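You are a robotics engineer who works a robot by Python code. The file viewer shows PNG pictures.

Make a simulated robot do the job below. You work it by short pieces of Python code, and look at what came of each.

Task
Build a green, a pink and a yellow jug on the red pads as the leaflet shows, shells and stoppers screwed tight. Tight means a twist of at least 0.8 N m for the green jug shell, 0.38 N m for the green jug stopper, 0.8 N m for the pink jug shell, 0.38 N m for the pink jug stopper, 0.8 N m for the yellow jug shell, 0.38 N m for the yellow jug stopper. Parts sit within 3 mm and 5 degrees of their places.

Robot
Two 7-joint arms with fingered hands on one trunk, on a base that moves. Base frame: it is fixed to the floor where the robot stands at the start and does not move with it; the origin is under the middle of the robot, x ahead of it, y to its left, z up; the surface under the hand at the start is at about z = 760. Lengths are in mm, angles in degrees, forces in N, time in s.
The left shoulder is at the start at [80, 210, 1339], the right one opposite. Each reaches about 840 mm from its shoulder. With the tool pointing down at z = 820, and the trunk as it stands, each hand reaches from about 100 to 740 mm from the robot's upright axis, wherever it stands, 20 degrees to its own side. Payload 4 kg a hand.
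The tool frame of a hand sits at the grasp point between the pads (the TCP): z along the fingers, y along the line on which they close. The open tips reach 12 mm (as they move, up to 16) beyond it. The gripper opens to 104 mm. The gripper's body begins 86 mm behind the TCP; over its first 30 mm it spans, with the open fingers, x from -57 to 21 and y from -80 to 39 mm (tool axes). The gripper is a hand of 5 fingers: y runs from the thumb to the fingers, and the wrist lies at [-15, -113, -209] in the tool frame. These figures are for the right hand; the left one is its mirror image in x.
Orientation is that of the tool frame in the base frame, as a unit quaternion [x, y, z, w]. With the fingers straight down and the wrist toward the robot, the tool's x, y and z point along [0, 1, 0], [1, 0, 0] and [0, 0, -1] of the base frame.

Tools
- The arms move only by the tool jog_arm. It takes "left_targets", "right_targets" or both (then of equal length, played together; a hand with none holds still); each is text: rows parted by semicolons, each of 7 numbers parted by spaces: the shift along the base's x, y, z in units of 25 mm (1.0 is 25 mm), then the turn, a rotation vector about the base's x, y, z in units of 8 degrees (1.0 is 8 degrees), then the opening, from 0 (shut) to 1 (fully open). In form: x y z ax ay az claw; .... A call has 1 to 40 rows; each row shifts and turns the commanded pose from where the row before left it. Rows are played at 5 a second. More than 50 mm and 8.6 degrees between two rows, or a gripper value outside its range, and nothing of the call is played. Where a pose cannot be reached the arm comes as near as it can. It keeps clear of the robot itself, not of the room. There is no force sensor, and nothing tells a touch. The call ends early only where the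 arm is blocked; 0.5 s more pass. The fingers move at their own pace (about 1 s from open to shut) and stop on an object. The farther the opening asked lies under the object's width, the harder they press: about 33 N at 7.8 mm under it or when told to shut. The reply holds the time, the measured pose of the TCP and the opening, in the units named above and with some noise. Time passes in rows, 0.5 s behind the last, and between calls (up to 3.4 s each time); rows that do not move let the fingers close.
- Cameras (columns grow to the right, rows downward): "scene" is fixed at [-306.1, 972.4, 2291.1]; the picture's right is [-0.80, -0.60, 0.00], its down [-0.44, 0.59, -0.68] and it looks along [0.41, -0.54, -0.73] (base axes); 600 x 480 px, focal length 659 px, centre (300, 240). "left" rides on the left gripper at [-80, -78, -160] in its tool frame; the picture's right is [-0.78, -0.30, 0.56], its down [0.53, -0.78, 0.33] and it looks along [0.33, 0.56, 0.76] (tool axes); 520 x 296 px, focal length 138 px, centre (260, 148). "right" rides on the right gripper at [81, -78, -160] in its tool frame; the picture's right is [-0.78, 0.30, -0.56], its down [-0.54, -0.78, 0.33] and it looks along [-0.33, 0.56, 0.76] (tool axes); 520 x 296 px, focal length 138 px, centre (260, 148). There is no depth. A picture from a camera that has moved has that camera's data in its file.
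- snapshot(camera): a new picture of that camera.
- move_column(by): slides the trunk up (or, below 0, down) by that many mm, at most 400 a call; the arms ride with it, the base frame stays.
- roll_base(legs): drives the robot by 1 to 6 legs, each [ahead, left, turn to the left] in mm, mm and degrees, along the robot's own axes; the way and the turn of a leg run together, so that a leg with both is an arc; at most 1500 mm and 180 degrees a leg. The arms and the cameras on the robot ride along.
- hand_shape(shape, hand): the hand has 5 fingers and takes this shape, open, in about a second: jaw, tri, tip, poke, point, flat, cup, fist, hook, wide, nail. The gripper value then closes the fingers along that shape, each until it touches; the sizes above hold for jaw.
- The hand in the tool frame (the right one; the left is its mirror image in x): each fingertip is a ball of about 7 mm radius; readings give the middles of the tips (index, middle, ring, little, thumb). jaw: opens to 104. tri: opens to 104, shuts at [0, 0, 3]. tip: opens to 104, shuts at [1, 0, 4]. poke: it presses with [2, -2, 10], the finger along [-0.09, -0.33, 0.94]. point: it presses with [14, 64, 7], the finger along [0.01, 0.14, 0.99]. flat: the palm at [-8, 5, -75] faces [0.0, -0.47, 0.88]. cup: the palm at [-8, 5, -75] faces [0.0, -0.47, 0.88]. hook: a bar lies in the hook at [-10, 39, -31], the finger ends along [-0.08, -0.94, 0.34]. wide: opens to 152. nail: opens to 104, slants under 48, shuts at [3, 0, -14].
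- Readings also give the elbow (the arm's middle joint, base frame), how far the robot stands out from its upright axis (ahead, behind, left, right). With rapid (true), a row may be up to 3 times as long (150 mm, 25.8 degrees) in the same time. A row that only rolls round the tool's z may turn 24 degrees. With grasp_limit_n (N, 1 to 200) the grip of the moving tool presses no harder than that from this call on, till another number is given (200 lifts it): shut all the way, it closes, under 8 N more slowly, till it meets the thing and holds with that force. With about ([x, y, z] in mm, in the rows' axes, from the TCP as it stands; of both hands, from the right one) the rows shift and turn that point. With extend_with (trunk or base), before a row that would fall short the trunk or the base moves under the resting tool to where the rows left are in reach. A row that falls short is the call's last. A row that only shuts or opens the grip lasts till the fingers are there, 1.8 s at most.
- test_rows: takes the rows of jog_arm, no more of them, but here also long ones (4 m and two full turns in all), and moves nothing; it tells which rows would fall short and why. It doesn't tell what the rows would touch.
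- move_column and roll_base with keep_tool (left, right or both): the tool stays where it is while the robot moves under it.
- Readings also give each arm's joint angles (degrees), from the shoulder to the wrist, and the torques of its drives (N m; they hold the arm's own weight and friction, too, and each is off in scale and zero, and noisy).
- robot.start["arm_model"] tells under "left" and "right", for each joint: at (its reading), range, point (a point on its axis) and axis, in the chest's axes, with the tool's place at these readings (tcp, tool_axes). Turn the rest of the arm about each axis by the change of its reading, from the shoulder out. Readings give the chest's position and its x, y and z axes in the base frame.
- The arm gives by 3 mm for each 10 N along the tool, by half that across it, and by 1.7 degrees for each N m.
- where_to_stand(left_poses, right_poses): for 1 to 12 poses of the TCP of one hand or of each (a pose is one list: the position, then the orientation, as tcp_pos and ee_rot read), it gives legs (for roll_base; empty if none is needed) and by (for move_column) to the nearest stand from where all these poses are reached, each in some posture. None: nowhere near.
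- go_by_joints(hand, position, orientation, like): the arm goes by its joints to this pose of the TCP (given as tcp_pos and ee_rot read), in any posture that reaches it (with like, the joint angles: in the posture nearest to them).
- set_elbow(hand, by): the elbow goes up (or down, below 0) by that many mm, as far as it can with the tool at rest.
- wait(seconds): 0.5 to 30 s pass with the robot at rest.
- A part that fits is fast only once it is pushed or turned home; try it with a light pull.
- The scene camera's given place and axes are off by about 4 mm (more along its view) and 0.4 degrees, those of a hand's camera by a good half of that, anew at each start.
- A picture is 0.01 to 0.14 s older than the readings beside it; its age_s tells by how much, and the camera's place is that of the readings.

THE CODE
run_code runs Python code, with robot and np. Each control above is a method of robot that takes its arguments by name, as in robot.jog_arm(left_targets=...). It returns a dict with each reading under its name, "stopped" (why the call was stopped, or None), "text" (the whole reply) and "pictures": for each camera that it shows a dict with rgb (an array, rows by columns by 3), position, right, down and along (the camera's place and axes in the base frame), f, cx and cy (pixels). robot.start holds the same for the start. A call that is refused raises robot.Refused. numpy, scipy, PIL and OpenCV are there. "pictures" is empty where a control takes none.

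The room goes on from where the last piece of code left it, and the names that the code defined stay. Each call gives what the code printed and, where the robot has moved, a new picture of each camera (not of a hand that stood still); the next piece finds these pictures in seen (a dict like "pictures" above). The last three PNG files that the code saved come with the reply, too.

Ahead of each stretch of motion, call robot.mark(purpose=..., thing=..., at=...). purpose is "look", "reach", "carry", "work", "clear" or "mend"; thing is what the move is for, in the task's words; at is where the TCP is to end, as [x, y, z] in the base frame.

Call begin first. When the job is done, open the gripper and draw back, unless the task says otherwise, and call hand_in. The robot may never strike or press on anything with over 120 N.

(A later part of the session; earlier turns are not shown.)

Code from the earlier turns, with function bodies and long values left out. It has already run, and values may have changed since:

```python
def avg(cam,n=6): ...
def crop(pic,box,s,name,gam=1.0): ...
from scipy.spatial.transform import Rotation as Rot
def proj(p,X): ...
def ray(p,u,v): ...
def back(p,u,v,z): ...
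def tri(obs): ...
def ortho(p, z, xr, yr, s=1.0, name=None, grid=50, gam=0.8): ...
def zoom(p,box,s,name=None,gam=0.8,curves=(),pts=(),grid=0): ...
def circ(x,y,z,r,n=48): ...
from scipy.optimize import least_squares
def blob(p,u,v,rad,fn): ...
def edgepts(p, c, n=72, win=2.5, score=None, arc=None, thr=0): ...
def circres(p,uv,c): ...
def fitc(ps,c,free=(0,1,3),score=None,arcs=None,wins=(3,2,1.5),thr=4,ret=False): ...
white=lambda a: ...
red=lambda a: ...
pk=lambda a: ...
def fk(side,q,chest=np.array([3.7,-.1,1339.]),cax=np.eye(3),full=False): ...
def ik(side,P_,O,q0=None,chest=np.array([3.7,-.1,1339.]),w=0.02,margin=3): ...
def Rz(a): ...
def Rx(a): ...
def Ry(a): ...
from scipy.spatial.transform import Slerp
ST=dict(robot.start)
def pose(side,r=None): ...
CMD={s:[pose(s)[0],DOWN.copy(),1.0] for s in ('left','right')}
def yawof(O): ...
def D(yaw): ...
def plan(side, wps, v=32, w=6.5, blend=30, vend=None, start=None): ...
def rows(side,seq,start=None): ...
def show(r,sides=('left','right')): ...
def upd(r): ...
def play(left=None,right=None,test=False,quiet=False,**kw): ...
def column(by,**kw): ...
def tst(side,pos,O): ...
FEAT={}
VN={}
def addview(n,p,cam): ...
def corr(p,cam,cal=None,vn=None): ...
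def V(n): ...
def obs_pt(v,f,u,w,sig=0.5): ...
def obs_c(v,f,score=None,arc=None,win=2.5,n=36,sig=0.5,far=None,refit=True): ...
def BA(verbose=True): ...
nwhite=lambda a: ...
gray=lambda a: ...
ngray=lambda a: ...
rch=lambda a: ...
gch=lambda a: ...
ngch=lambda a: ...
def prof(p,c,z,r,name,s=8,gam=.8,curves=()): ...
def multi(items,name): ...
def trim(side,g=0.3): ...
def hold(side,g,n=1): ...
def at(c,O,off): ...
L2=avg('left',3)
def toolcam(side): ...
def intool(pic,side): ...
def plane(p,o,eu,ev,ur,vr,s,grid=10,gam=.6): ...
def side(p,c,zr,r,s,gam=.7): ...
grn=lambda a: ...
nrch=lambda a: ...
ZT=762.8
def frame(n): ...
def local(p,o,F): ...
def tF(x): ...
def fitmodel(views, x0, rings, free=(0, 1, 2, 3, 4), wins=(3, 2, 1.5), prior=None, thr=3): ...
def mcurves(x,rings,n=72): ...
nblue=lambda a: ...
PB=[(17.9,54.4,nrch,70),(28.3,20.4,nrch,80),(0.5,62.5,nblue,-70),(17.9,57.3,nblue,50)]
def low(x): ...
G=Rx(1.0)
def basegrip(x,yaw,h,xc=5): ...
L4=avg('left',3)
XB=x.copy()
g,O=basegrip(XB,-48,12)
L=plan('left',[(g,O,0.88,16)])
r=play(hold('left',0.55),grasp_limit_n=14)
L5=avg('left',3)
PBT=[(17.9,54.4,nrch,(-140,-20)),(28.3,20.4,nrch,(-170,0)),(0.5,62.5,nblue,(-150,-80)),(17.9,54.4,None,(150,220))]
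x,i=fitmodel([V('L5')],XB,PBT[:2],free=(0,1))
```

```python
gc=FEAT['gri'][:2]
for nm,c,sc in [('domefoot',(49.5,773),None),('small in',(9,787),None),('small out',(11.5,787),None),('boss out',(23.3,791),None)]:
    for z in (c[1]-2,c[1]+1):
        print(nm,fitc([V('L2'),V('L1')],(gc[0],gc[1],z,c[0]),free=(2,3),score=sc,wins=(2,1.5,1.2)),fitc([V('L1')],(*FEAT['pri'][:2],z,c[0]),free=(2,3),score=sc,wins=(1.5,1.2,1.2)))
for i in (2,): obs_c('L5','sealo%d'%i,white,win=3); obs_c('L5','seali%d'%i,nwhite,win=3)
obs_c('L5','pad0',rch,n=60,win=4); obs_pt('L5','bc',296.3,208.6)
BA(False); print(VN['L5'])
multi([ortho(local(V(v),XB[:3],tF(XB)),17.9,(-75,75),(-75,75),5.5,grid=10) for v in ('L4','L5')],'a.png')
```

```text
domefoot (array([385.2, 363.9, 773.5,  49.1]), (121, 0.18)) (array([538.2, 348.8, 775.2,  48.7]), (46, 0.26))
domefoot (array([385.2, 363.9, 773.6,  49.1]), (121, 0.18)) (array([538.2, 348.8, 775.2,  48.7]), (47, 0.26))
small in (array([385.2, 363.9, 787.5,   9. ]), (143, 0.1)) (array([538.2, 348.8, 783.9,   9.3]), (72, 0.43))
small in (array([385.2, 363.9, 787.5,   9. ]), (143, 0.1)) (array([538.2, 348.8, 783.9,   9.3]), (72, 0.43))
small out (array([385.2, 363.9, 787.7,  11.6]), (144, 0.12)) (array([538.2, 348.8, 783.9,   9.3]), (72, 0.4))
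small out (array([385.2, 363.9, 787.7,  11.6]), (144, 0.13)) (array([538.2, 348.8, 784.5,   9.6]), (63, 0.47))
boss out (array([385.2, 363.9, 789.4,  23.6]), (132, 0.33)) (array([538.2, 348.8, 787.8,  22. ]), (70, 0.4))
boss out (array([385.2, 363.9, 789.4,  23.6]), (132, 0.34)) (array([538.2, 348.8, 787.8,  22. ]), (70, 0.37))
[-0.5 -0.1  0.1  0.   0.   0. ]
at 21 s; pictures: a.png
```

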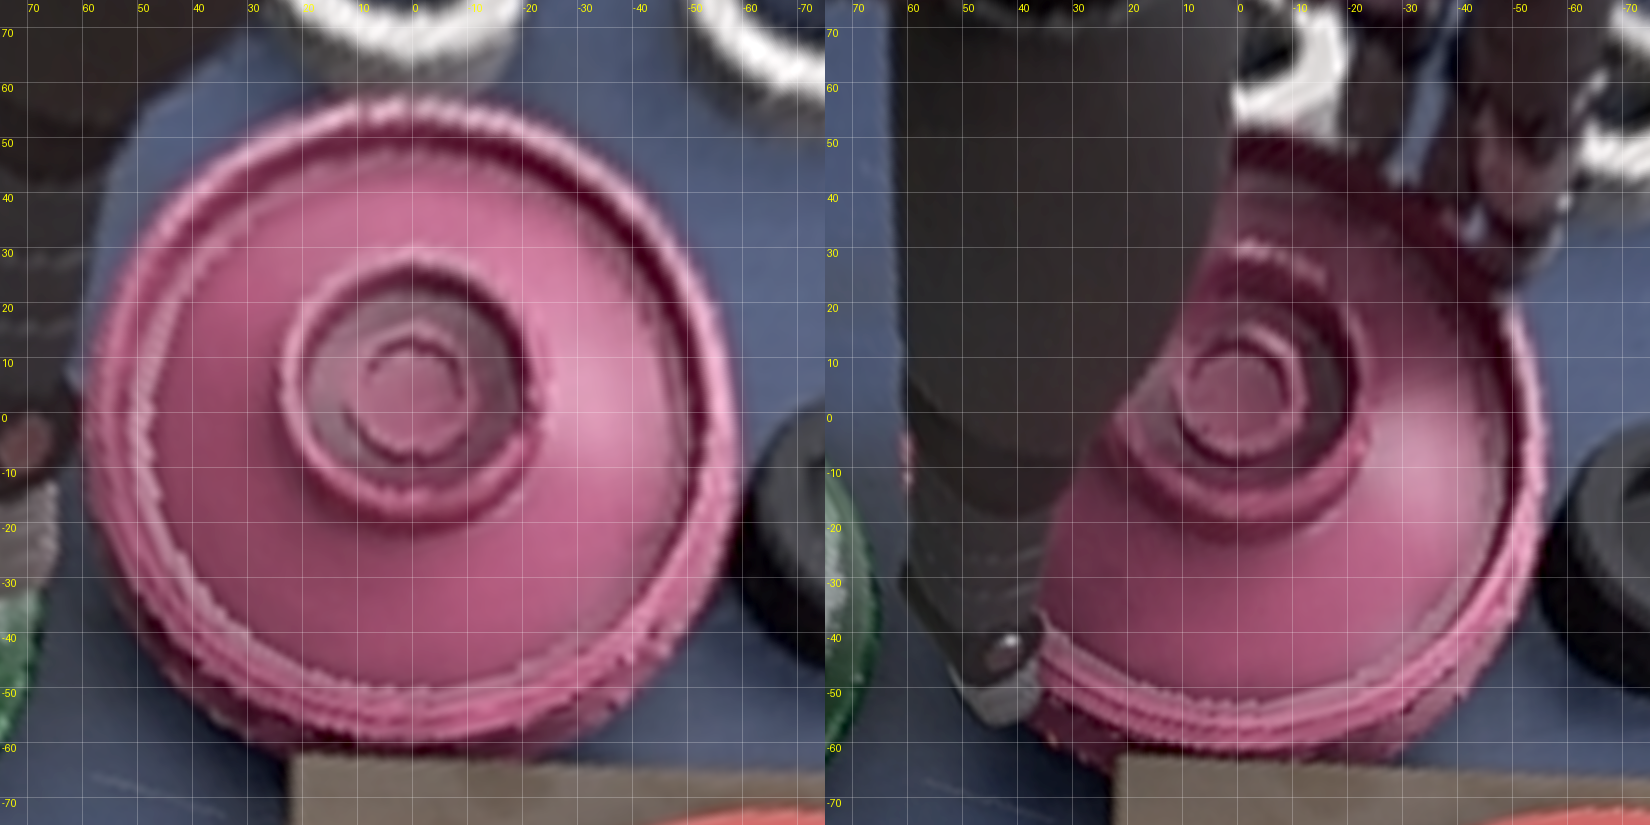

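```python
sat=lambda a:a[...,0]-a[...,1]
def pbt(x,p):
    # arcs in the part frame relative to view direction
    q=local(p,x[:3],tF(x)); a=np.degrees(np.arctan2(-q['position'][1],-q['position'][0]))
    return [(17.9,57.3,nblue,(a-95,a-65)),(17.9,57.3,lambda im:-im.mean(-1),(a-14,a-3)),(17.9,54.4,nrch,(a-100,a-65)),(10.9,49.1,sat,(a-215,a-110)),(24.8,9,nrch,(a-90,a+90)),(24.8,11.6,rch,(a+100,a+260)),(28.3,20.4,nrch,(a-100,a+20))]
for x0 in (XB,XB+[-2,1,-2,0,3]):
    x,i=fitmodel([V('L5')],x0,pbt(XB,V('L5'))); print(x,i,low(x))
    P_,Om=pose('left'); tips=np.array(ST['left_fingertips'])@Om.T+P_
    loc=(tips-x[:3])@tF(x); print('tips r',np.hypot(loc[:,0],loc[:,1]),'h',loc[:,2])
zoom(V('L5'),(215,115,335,245),10,'a.png',curves=mcurves(x,pbt(XB,V('L5'))))
x2,i=fitmodel([V('L2')],(535.2,352.4,ZT,0,0),pbt(np.array([535.2,352.4,ZT,0,0]),V('L2'))); print('first grip',x2,i)
```

```text
[417.4 228.7 774.1  -4.1 -12. ] (331, 0.85) 760.3681772044827
tips r [60.7 60.1 59.1 60.4 66.5] h [20.6 19.  22.1 38.  15.5]
[417.4 228.7 774.1  -4.1 -12. ] (331, 0.85) 760.3510493304266
tips r [60.7 60.1 59.1 60.4 66.5] h [20.6 19.  22.1 38.  15.5]
first grip [537.7 350.3 759.   -1.9   1.8] (336, 0.97)
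at 21 s; pictures: a.png
```

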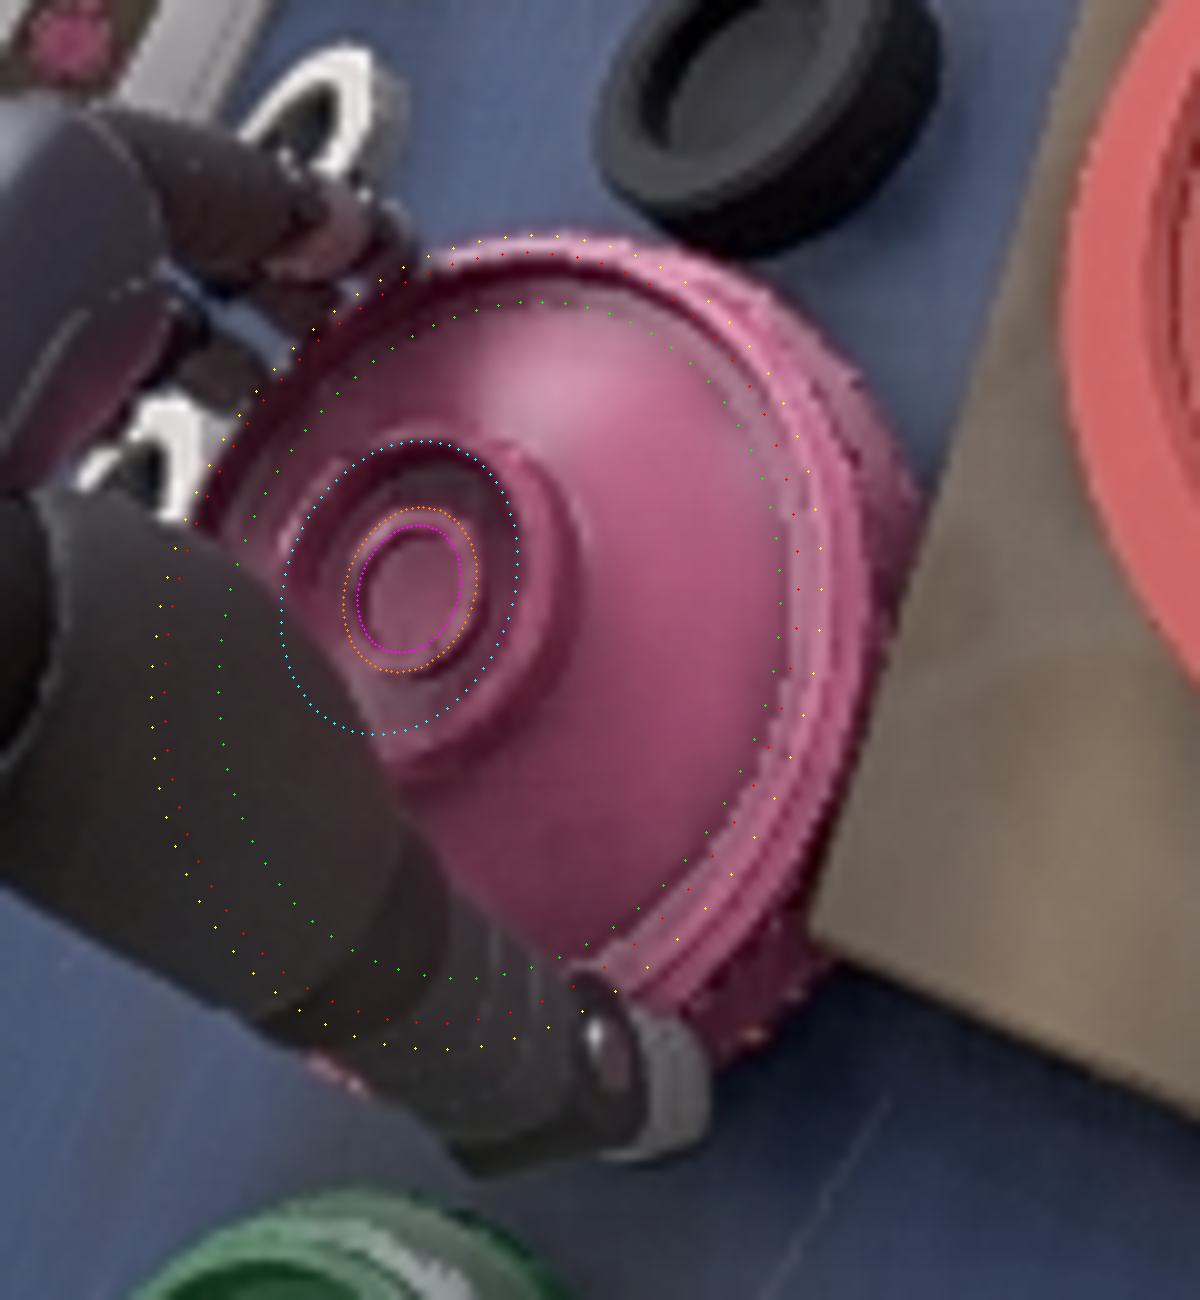

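```python
x2=np.array([535.2,352.4,ZT,0,0]); p=V('L2'); x2,_=fitmodel([p],x2,[pbt(x2,p)[k] for k in (3,4,5)],free=(0,1)); print(x2)
RR=[]
for z,r,sc,arc in pbt(x2,p):
    c,i=fitc(p,(x2[0],x2[1],ZT+z,r),free=(3,),score=sc,arcs=[arc],wins=(3,2)); print(z,r,c,i); RR.append(c[3])
def pbt2(x,p): return [(a[0],r,a[2],a[3]) for a,r in zip(pbt(x,p),RR)]
print(fitmodel([p],x2,pbt2(x2,p)))
x,i=fitmodel([V('L5')],XB,pbt2(XB,V('L5'))); print(x,i,low(x))
loc=(tips-x[:3])@tF(x); print('tips r',np.hypot(loc[:,0],loc[:,1]),'h',loc[:,2])
multi([zoom(L2,(225,125,320,240),9,grid=10,gam=.6),zoom(L5,(225,125,320,240),9,grid=10,gam=.6)],'a.png')
```

```text
[536.3 351.8 762.8   0.    0. ]
17.9 57.3 [536.3 351.8 780.7  57.9] (72, 0.38)
17.9 57.3 [536.3 351.8 780.7  54.3] (72, 0.97)
17.9 54.4 [536.3 351.8 780.7  53.9] (72, 0.16)
10.9 49.1 [536.3 351.8 773.7  48.3] (70, 0.29)
24.8 9 [536.3 351.8 787.6   8.9] (72, 0.17)
24.8 11.6 [536.3 351.8 787.6  11.9] (72, 0.17)
28.3 20.4 [536.3 351.8 791.1  19.4] (72, 0.38)
(array([536.5, 351.6, 762.4,   0.4,  -0.2]), (336, 0.81))
[415.7 229.8 776.5  -1.7 -13.6] (331, 0.74) 761.6883261525237
tips r [61.6 61.4 60.7 62.4 65. ] h [19.1 16.8 18.9 34.1 12.3]
at 21 s; pictures: a.png
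```

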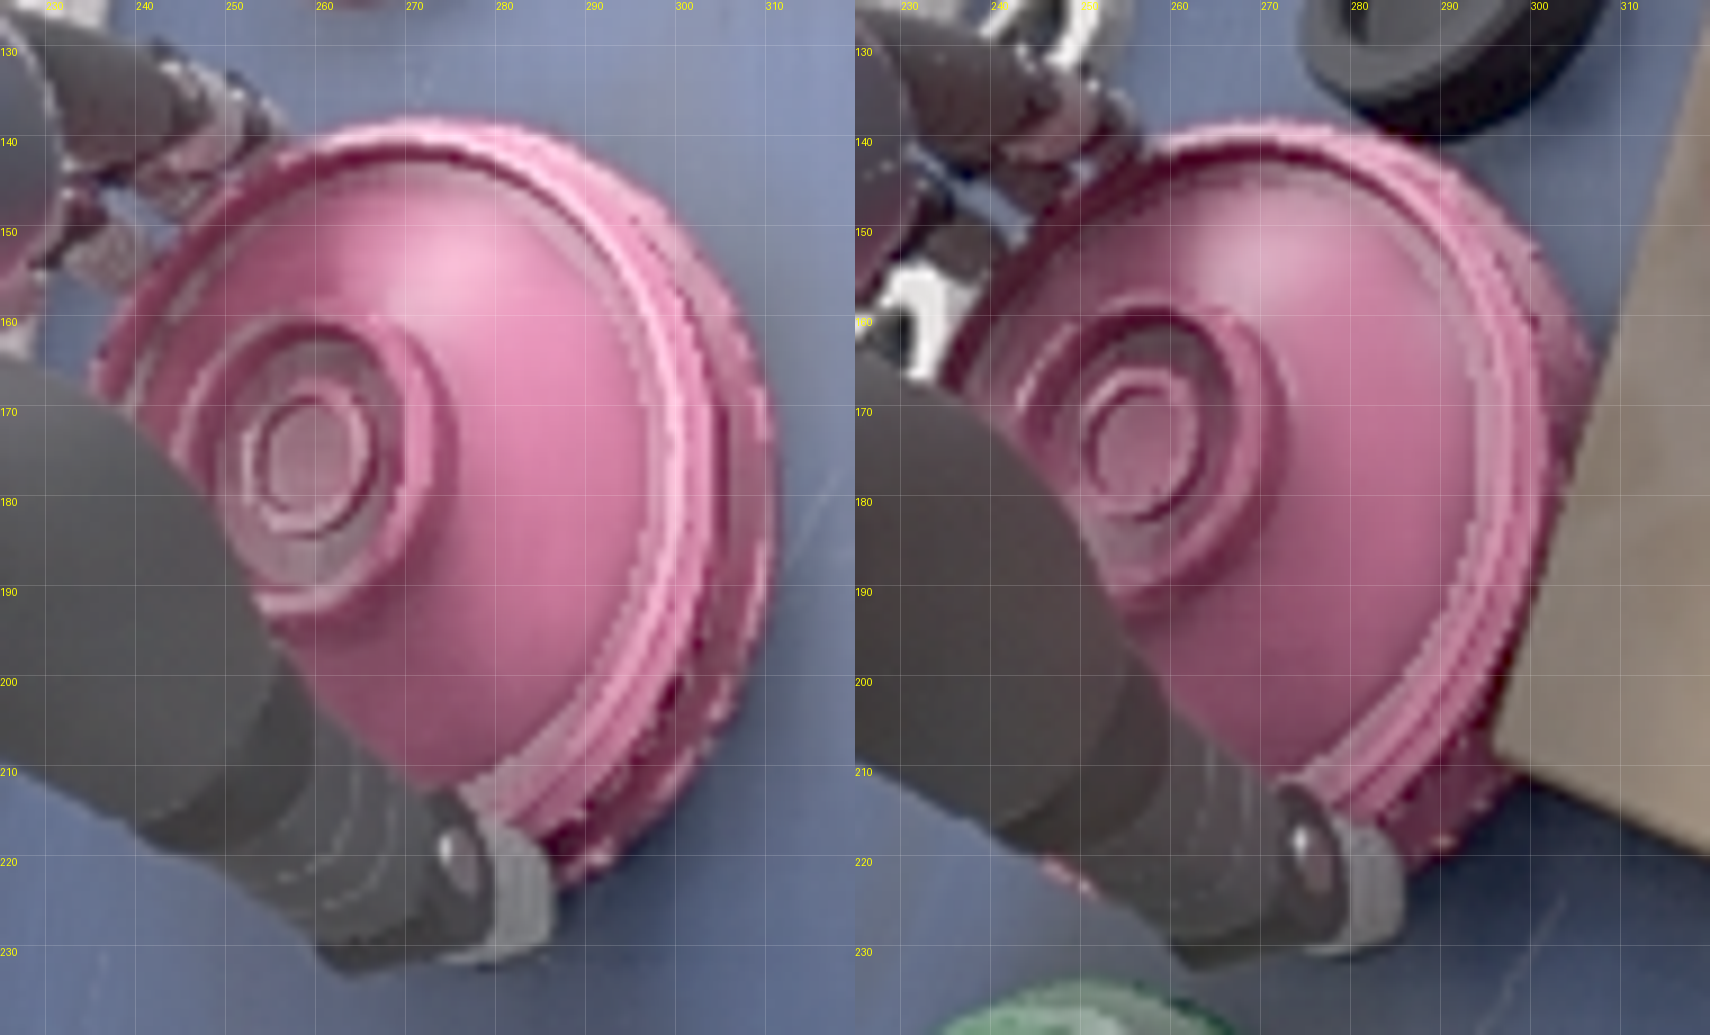

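```python
def intoolx(x,side='left'):
    P_,Om=pose(side); F=Om.T@tF(x); return Om.T@(x[:3]-P_),F[:,2]
print(intoolx(x))
robot.mark(purpose='carry',thing='pink jug base',at=[259,-64,800])
c=CMD['left'][0]; O=D(-50)
L=plan('left',[(c+[0,0,14],None,None,10),(c+[-3,-8,32],O,None,12)],w=3)
r=play(L); print(r['left_fingertips'])
L6=avg('left',3); addview('L6',L6,'left')
multi([zoom(L5,(225,125,320,240),9,grid=10,gam=.6),zoom(L6,(225,125,320,240),9,grid=10,gam=.6)],'a.png')
P_,Om=pose('left'); x0=np.r_[P_+Om@[4.5,-.4,15],0,0]
x,i=fitmodel([V('L6')],x0,pbt2(x0,V('L6'))); print(x,i,intoolx(x))
tips=np.array(ST['left_fingertips'])@Om.T+P_
loc=(tips-x[:3])@tF(x); print('tips r',np.hypot(loc[:,0],loc[:,1]),'h',loc[:,2])
```

```text
(array([ 7.2,  0.5, 15.9]), array([-0. ,  0.1, -1. ]))
t 23.1 stopped: None
left tcp [404.5 220.5 822.9] yaw -49.8 err [-0.1  1.5  0.4] rot err [0.  0.3 0.2] grip 109.1 
   q [23.9, 1.6, -1.8, 97.0, 35.0, -86.3, -70.3] elbow [69.7, 208.1, 965.8] 
   tq [0.18, 4.62, 0.26, 3.87, 0.99, 0.57, -0.08]
chest [3.6, 0.2, 1268.8] base [1.5, 0.6, 0.1]
[[-6.8, 62.5, 2.4], [11.0, 62.3, 3.2], [28.4, 57.6, -0.4], [42.7, 52.9, -16.5], [0.7, -64.7, -1.1]]
[410.3 224.4 808.6   6.8  -0.4] (329, 0.67) (array([ 7. ,  0.9, 14.3]), array([-0.1,  0.1, -1. ]))
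tips r [61.7 60.5 59.9 62.6 66.8] h [18.1 15.8 17.5 31.8 10.4]
at 23 s; pictures: scene, left, a.png
```

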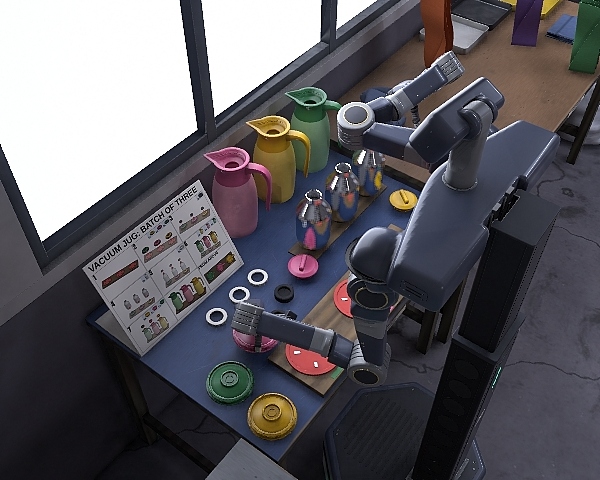

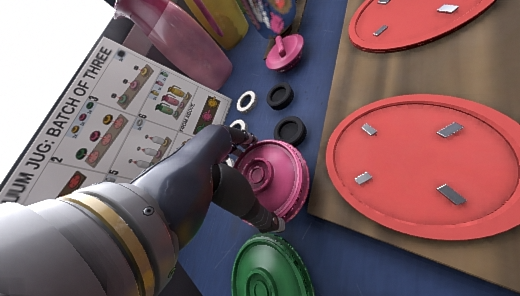

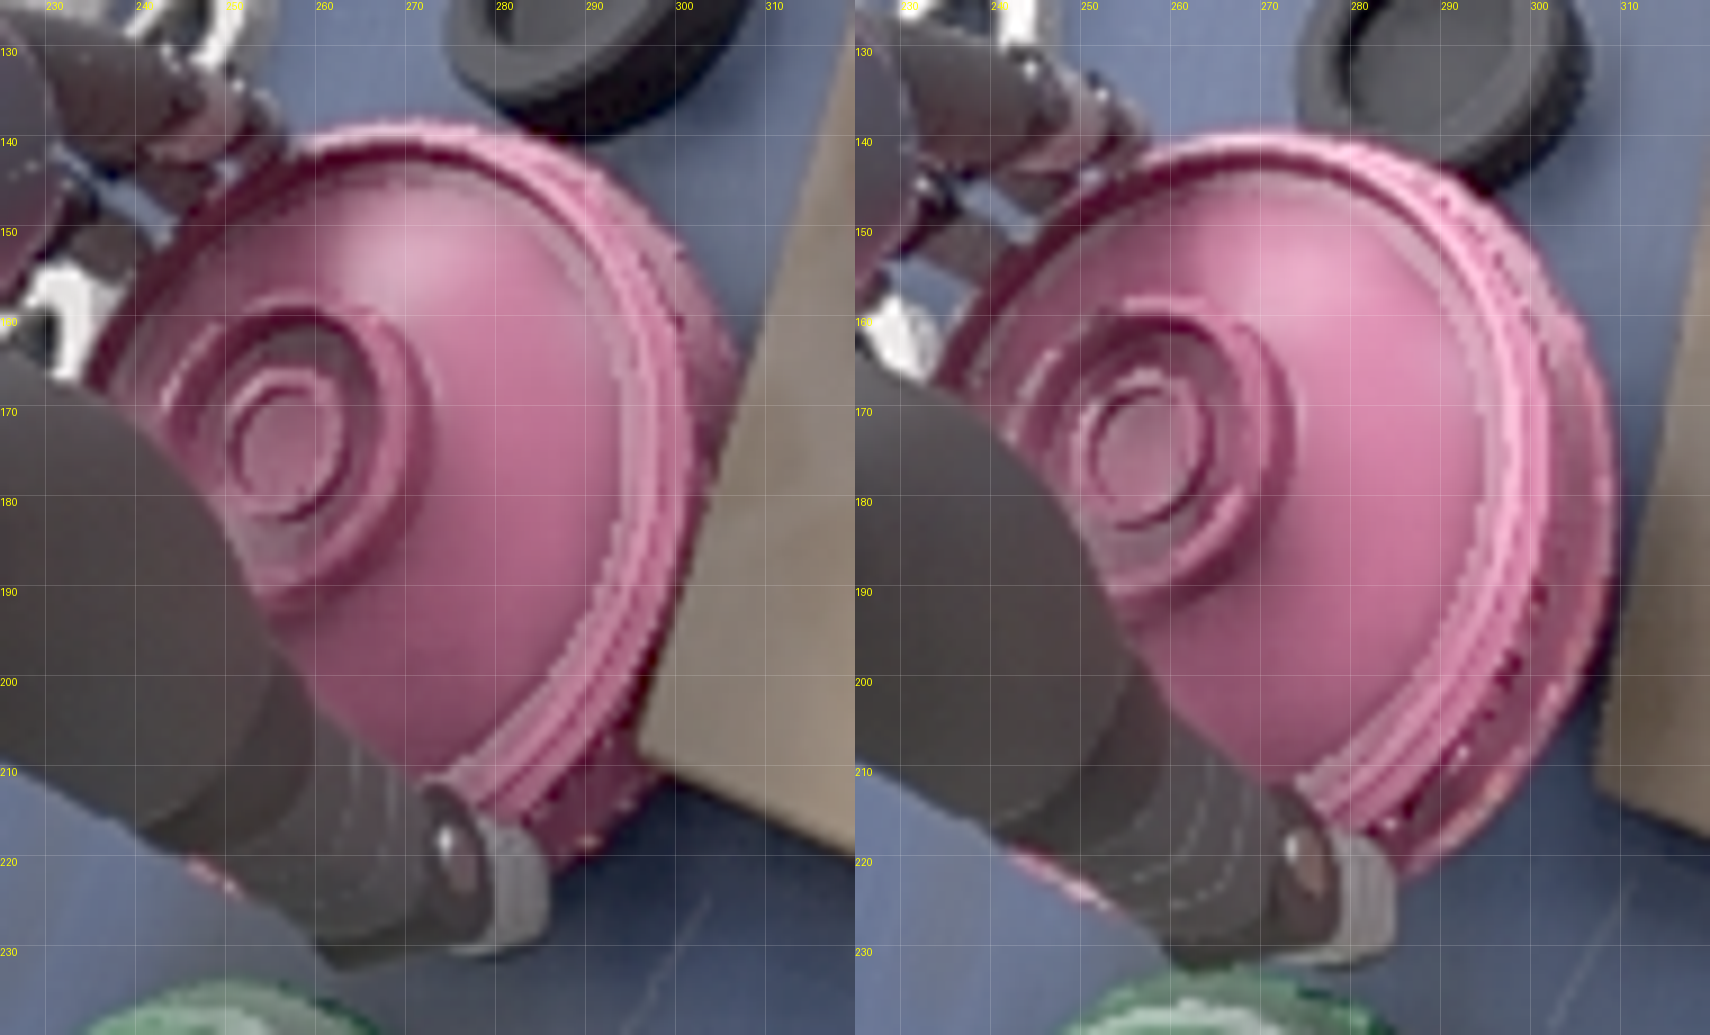

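```python
trim('left',0.3)
t=at((262.8,-62.0,822),O,(5,-0.7,0))
L=plan('left',[((t+CMD['left'][0])/2+[0,0,4],O,None,28),(t,O,None,28)])
r=play(L); print(r['left_fingertips'])
L7=avg('left',3); addview('L7',L7,'left'); addview('S4',avg('scene',3),'scene')
obs_c('L7','pad2',rch,n=60,win=3)
zoom(V('L7'),(215,115,345,245),10,'a.png',curves=[circ(*FEAT['pad1']),circ(*FEAT['pad1'][:3],65)])
```

```text
t 26.8 stopped: None
left tcp [259.4 -66.8 822.1] yaw -49.8 err [-0.  -1.   0.1] rot err [0.  0.3 0.2] grip 109.4 
   q [10.8, -22.9, -49.8, 108.2, -7.3, -57.0, -16.8] elbow [-49.8, 201.5, 998.4] 
   tq [0.51, -0.3, -1.37, 4.04, 0.45, 1.32, -0.17]
chest [1.8, -1.2, 1269.2] base [1.5, 0.6, 0.1]
[[-6.8, 62.5, 2.4], [11.0, 62.3, 3.2], [28.4, 57.6, -0.4], [42.7, 52.9, -16.5], [-0.7, -62.3, -0.7]]
at 27 s; pictures: scene, left, a.png
```

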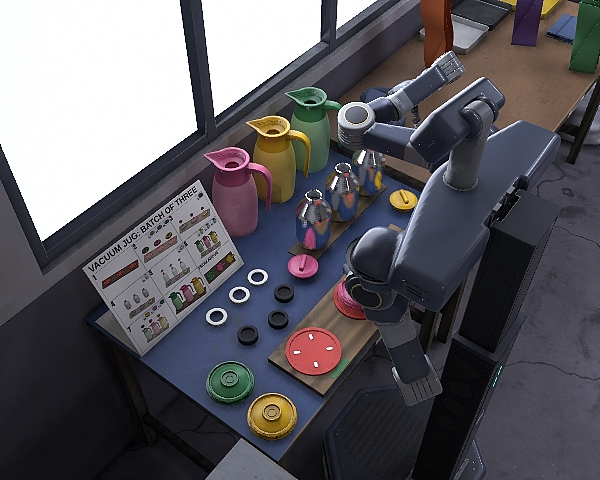

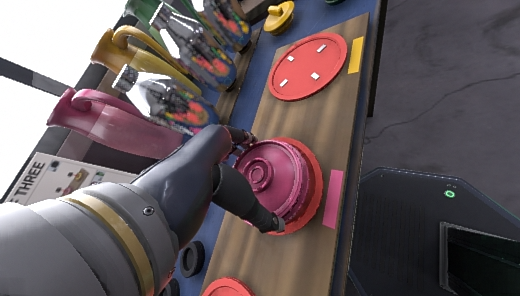

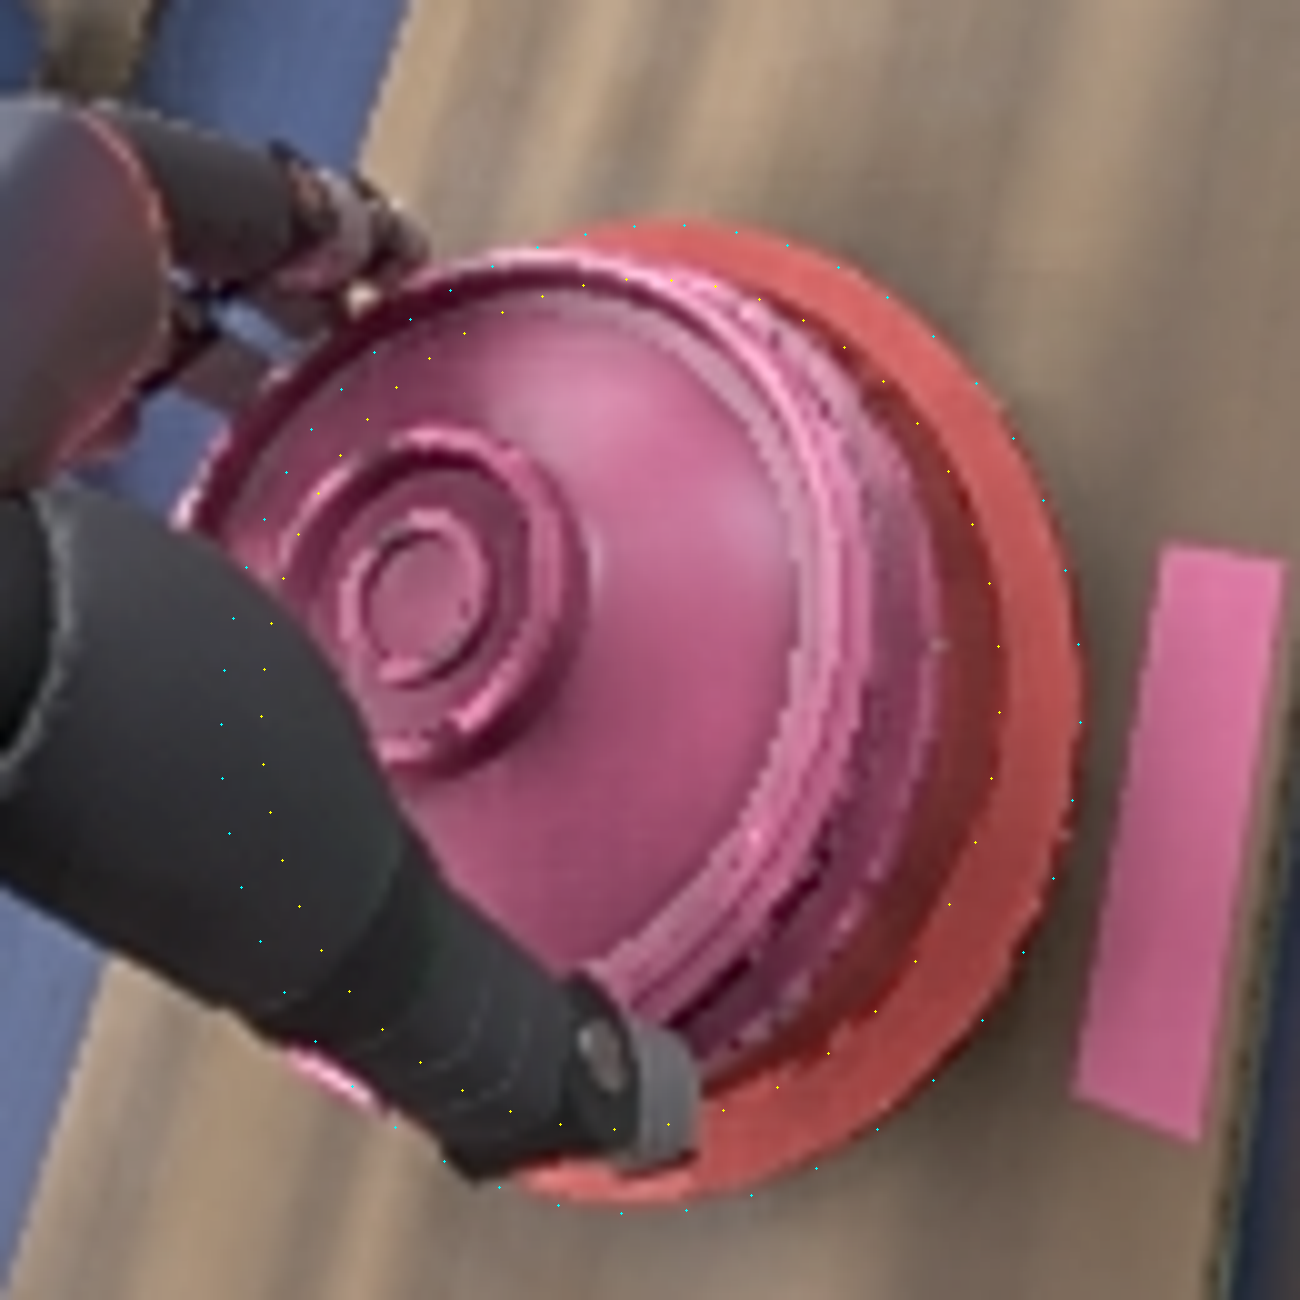

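```python
obs_c('L7','pad1',rch,arc=(100,260),n=50,win=3)
BA(False); print(VN['L7'])
def tipsw(side='left'):
    P_,Om=pose(side); return np.array(ST[side+'_fingertips'])@Om.T+P_
def tipprior(x,idx=(0,1,2,4),r=63.3):
    loc=(tipsw()[list(idx)]-x[:3])@tF(x); return (np.hypot(loc[:,0],loc[:,1])-r)/0.25
P_,Om=pose('left'); x0=np.r_[P_+Om@[5,-.4,15],0,0]
for pr in (None,tipprior):
    x,i=fitmodel([V('L7')],x0,pbt2(x0,V('L7')),prior=pr); print(x,i,intoolx(x))
    loc=(tipsw()-x[:3])@tF(x); print('tips r',np.hypot(loc[:,0],loc[:,1]),'h',loc[:,2])
multi([zoom(V('L7'),(225,125,320,240),9,curves=mcurves(x,PB+[(24.8,9),(10.9,48.5)])),zoom(V('S4'),(320,265,380,330),14,curves=mcurves(x,PB)+[circ(*FEAT['pad1'])])],'a.png')
```

```text
[-0.2  0.2 -0.6 -0.1  0.1  0. ]
[264.8 -61.8 805.4   5.3   0.4] (299, 0.77) (array([ 7.4, -0.2, 16.7]), array([-0.1,  0.1, -1. ]))
tips r [62.9 61.6 60.6 62.9 63.6] h [19.6 17.8 20.  34.9 13.3]
[263.6 -61.4 806.9   5.9   0.8] (301, 0.91) (array([ 6.7, -1.4, 15.2]), array([-0.1,  0.1, -1. ]))
tips r [63.8 62.7 61.9 64.  62.4] h [18.8 16.9 19.1 33.9 11.1]
at 27 s; pictures: a.png
```

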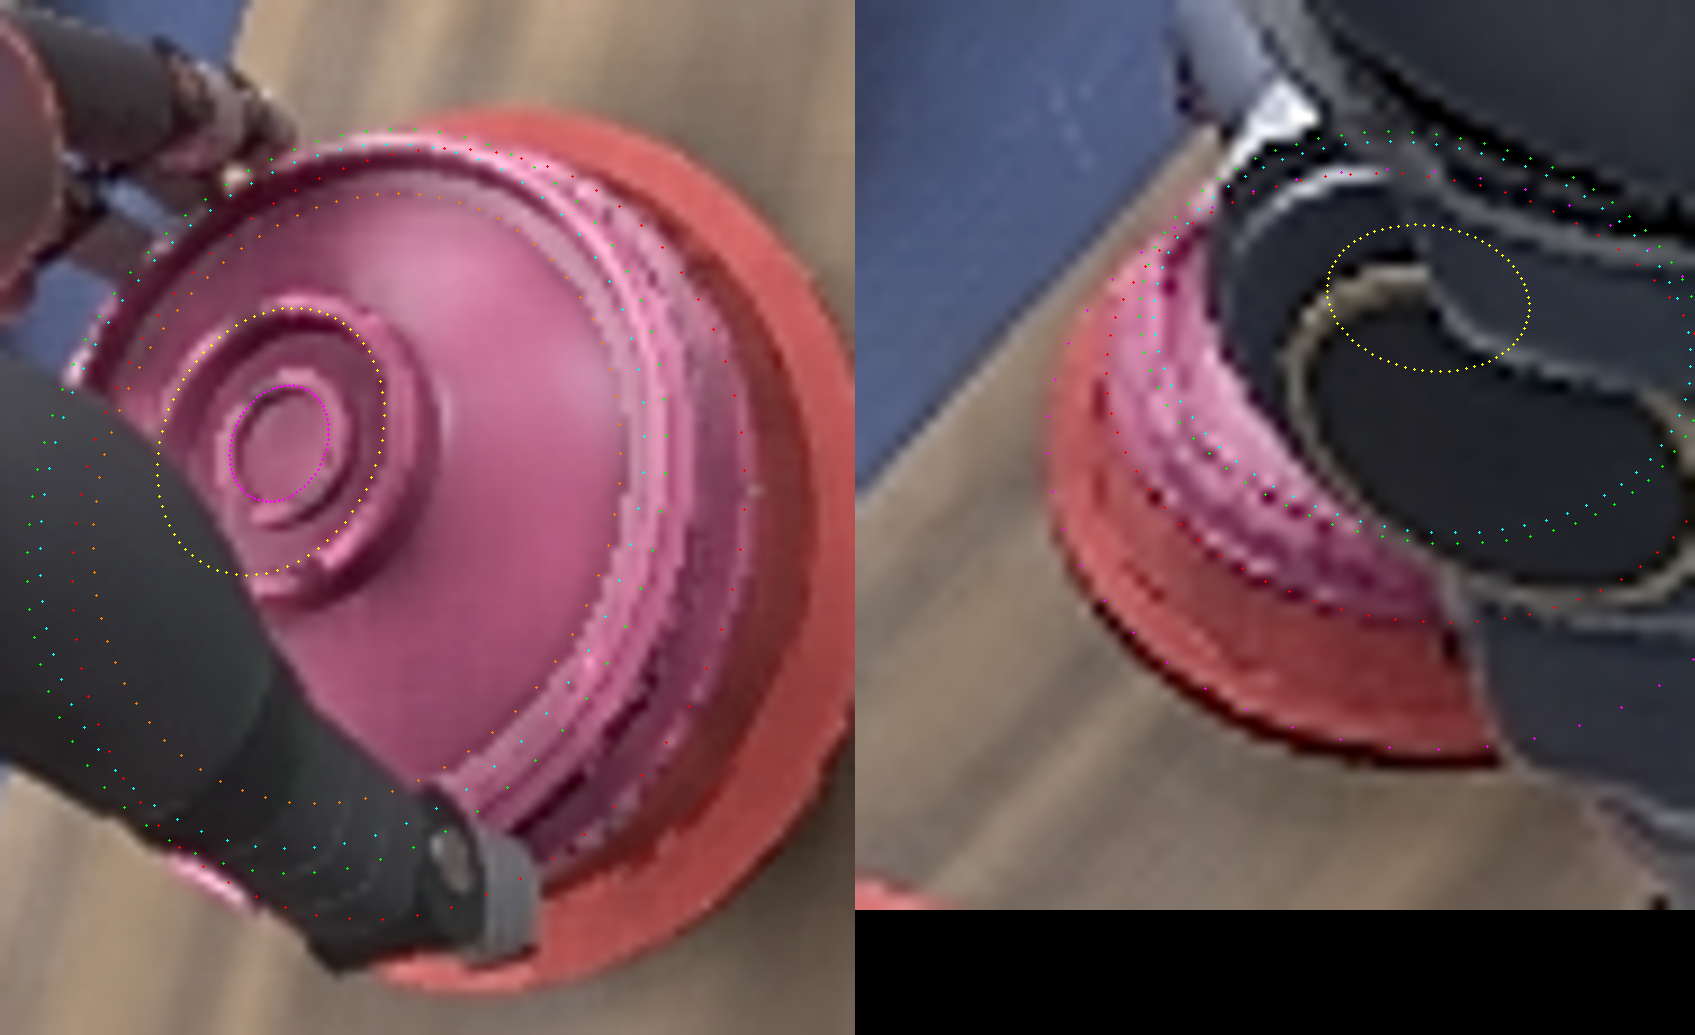

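```python
def placepose(side,x,target,k=1.0):
    # tool command that brings the part (pose x) level to target
    Rc=Rot.from_rotvec(-k*np.radians([x[3],x[4],0])).as_matrix(); P_,Om=pose(side)
    return np.array(target,float)+Rc@(P_-x[:3])+(CMD[side][0]-P_), Rc@CMD[side][1]
t,O2=placepose('left',x,(262.8,-62.0,783.5),0.8)
print(t)
L=plan('left',[(t+[0,0,9],O2,None,10),(t,O2,None,5)],w=3)
r=play(L); print(r['left_fingertips'])
L8=avg('left',3); addview('L8',L8,'left'); addview('S5',avg('scene',3),'scene')
x0=np.array([262.8,-62,785,0,0.])
x,i=fitmodel([V('L8')],x0,pbt2(x0,V('L8')),prior=tipprior); print(x,i)
multi([zoom(V('L8'),(225,125,335,240),9,curves=mcurves(x0,PB+[(24.8,9),(10.9,48.5)])),zoom(V('S5'),(320,265,380,330),14,curves=mcurves(x0,PB)+[circ(*FEAT['pad1'])])],'a.png')
```

```text
[258.5 -65.1 798.9]
t 28.1 stopped: None
left tcp [258.4 -63.7 800.4] yaw -49.6 err [-0.1  1.4  1.5] rot err [-0.1 -0.   0.3] grip 109.5 
   q [7.2, -25.6, -41.1, 105.2, 1.8, -47.7, -24.3] elbow [-61.5, 205.0, 1002.5] 
   tq [0.87, -1.06, -0.95, 3.11, 0.15, 0.59, -0.17]
chest [1.8, -1.3, 1269.3] base [1.5, 0.6, 0.1]
[[-6.5, 62.0, 0.9], [11.2, 62.5, 3.4], [28.4, 57.6, -0.4], [42.7, 52.9, -16.5], [-0.7, -62.3, -0.7]]
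[259.8 -62.5 788.2   1.4   1.1] (287, 0.9)
at 28 s; pictures: scene, left, a.png
```

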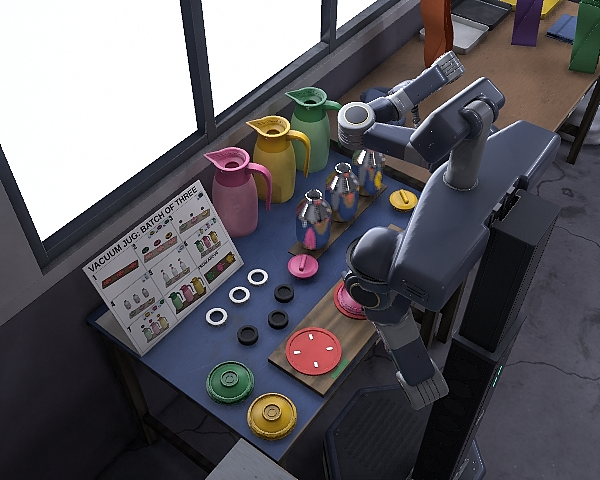

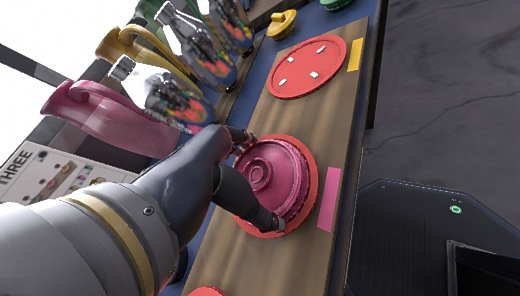

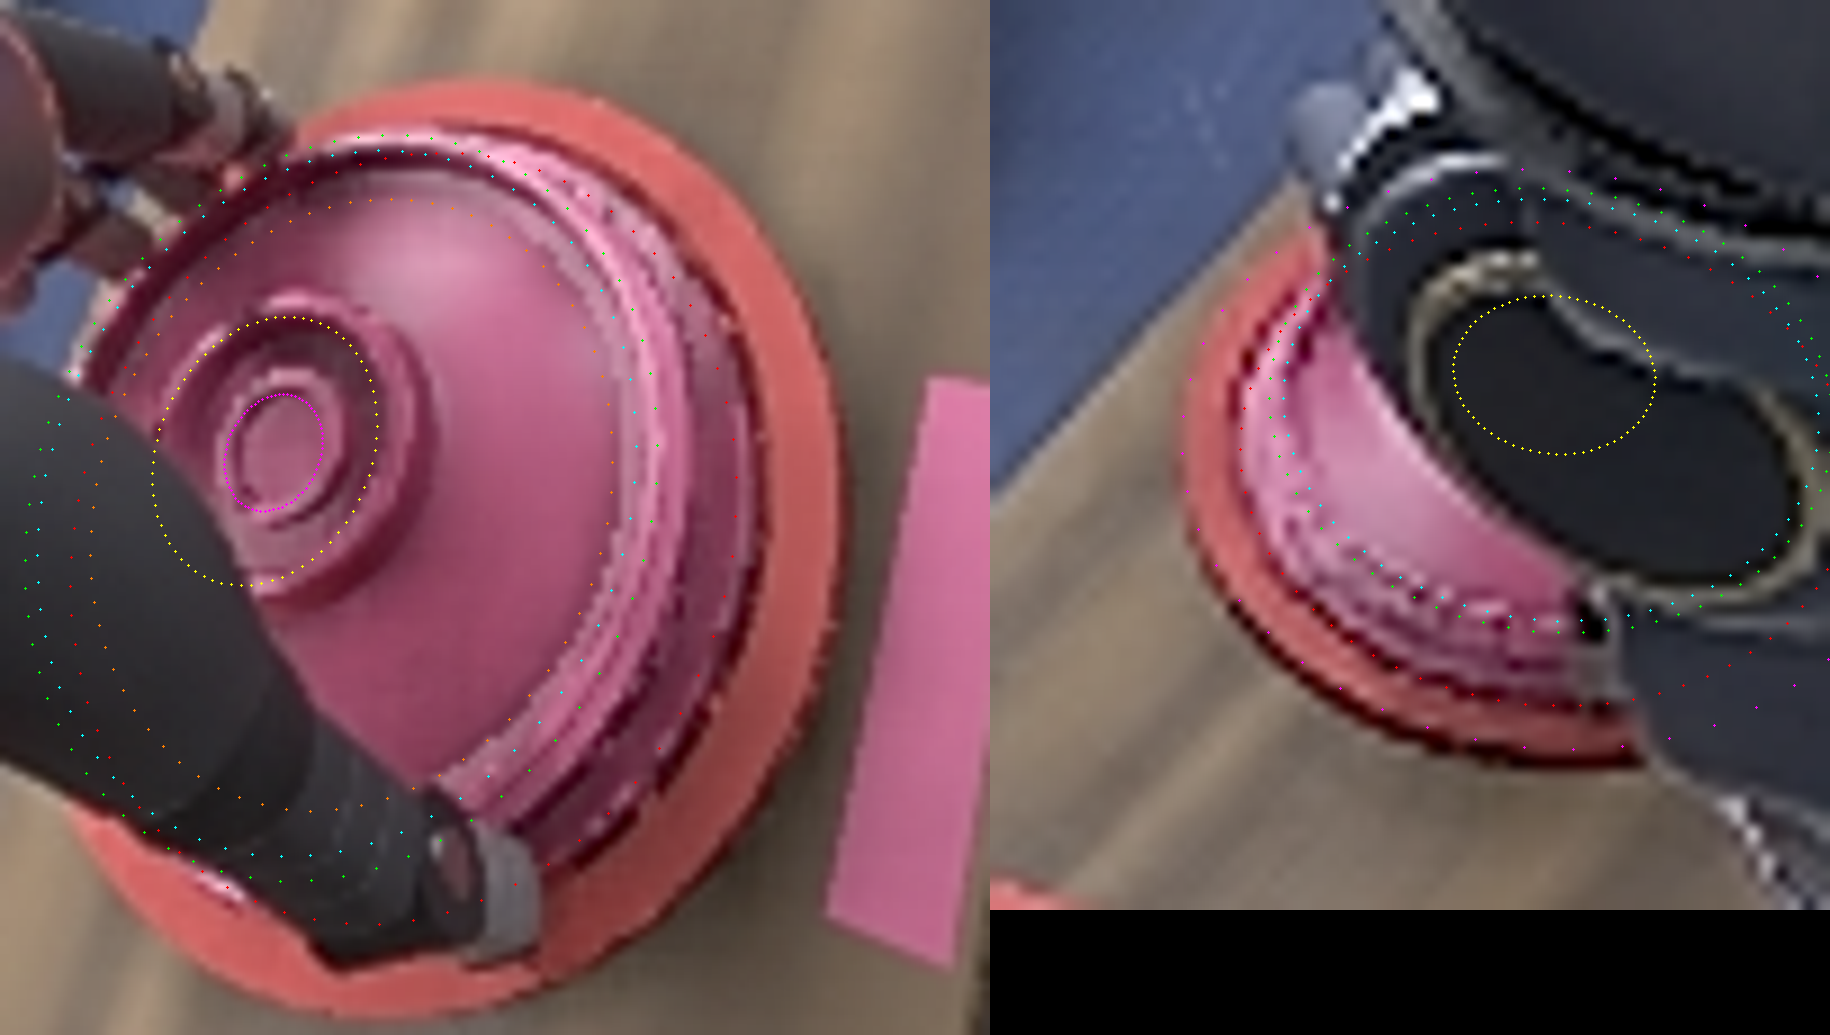

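```python
obs_c('L8','pad1',rch,arc=(85,280),n=60,win=3); obs_c('L8','pad2',rch,n=60,win=3)
obs_c('S5','pad1',rch,arc=(40,170),n=30,win=2)
BA(False); print(VN['L8'],FEAT['pad1'])
for v in ('L4','L6','L5'):
    pass
print('recess',fitc([V('L4'),V('L5')],(*FEAT['pad0'][:2],788,65),free=(3,),score=nrch,arcs=[(-60,10),(-60,10)]))
print('recess floor',fitc([V('L4'),V('L5')],(*FEAT['pad0'][:2],785,65),free=(2,),score=rch,arcs=[(-60,10),(-60,10)]))
x,i=fitmodel([V('L8')],x0,pbt2(x0,V('L8'))); print(x,i)
x,i=fitmodel([V('L8')],x0,pbt2(x0,V('L8')),free=(0,1,2)); print(x,i)
ortho(V('L8'),788,(175,350),(-150,25),7,'a.png',grid=10)
```

```text
[-1.   0.4 -0.1 -0.1  0.   0. ] [262.5 -62.9 787.1  75. ]
recess (array([262.5, 162.1, 788. ,  65.6]), (144, 0.16))
recess floor (array([262.5, 162.1, 782.2,  65. ]), (144, 0.17))
[263.5 -63.  784.7  -0.2   0.7] (285, 0.68)
[264.3 -63.2 783.8   0.    0. ] (285, 0.72)
at 28 s; pictures: a.png
```

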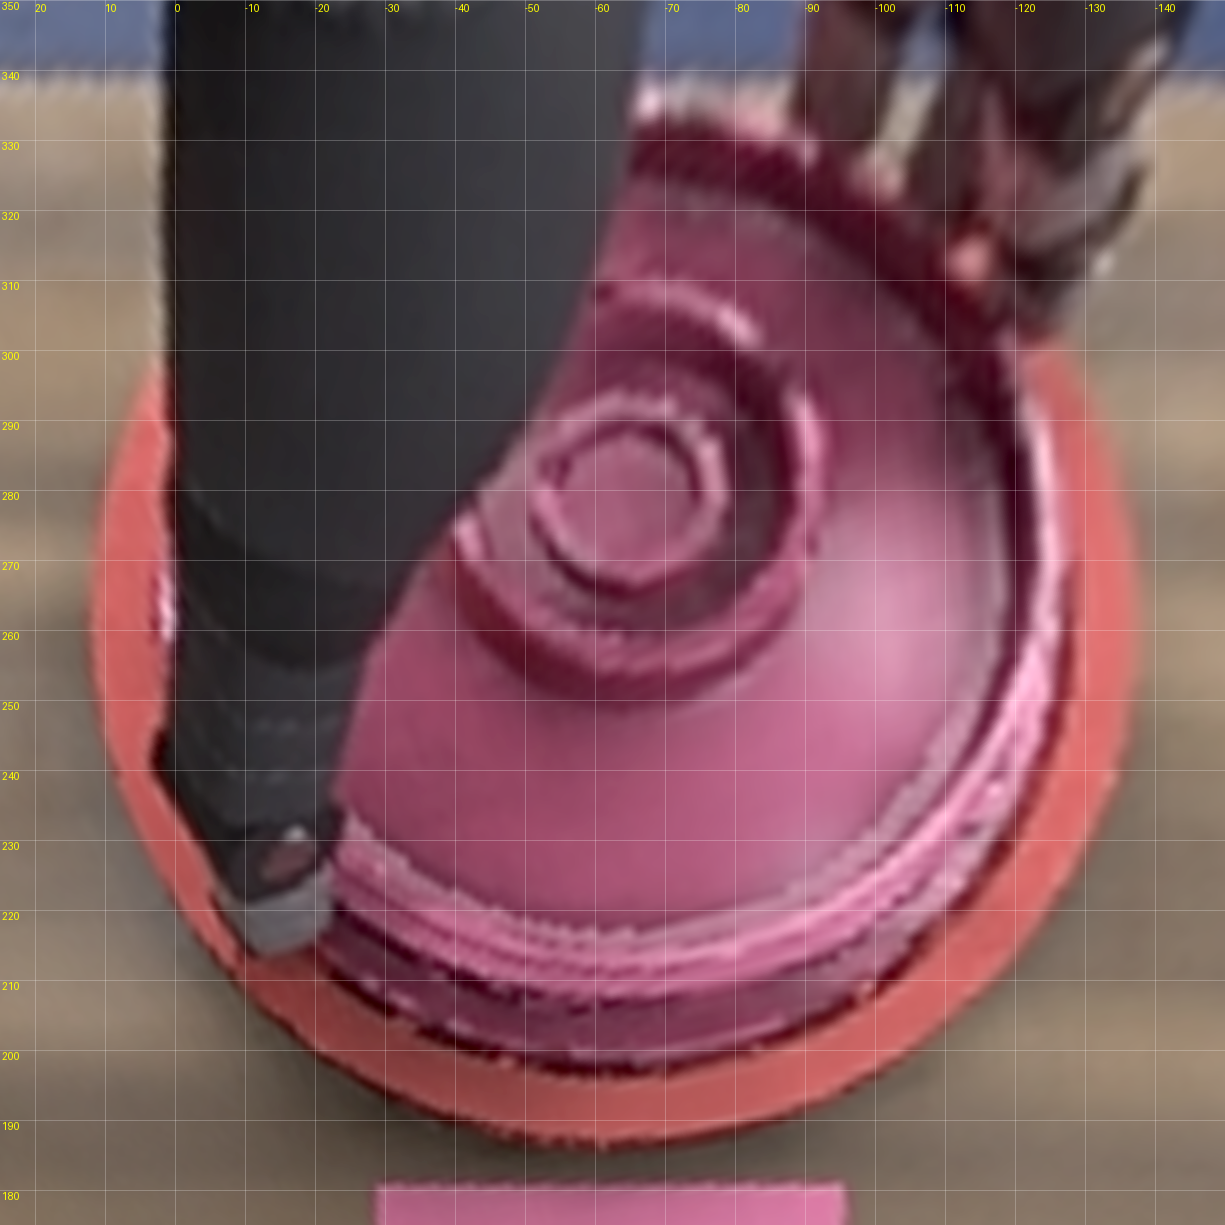

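```python
robot.mark(purpose='work',thing='pink jug base',at=[258,-65,798])
def step(side,d,n=2,O=None,g=None):
    p,R,g0=CMD[side]; g=g0 if g is None else g; O=R if O is None else O
    S=Slerp([0,1],Rot.from_matrix(np.array([R,O])))
    return [[p+np.array(d,float)*k/n,S(k/n).as_matrix(),g] for k in range(1,n+1)]
r=play(step('left',(0,0,-4))); La=avg('left',2)
r=play(step('left',(0,0,9),3)); Lb=avg('left',2)
multi([zoom(q,(225,125,335,240),6) for q in (L8,La,Lb)],'a.png')
```

```text
t 28.5 stopped: None
left tcp [257.6 -65.1 799.1] yaw -49.6 err [-0.9  0.   4.2] rot err [-0.3  0.   0.3] grip 109.5 
   q [7.0, -25.8, -40.7, 104.9, 2.1, -46.9, -24.7] elbow [-62.7, 204.3, 1005.1] 
   tq [-0.07, -2.14, -0.4, 2.0, 0.2, 0.0, -0.28]
chest [1.6, -1.0, 1269.3] base [1.5, 0.6, 0.1]
t 29.4 stopped: None
left tcp [258.5 -65.6 804.8] yaw -49.9 err [ 0.  -0.5  0.9] rot err [-0.   0.2  0. ] grip 109.5 
   q [7.0, -25.9, -41.0, 106.1, 1.6, -48.2, -24.3] elbow [-65.1, 205.0, 1008.9] 
   tq [0.82, -0.4, -1.75, 4.19, 0.42, 1.07, -0.05]
chest [1.6, -1.1, 1269.1] base [1.5, 0.6, 0.1]
at 29 s; pictures: scene, left, a.png
```

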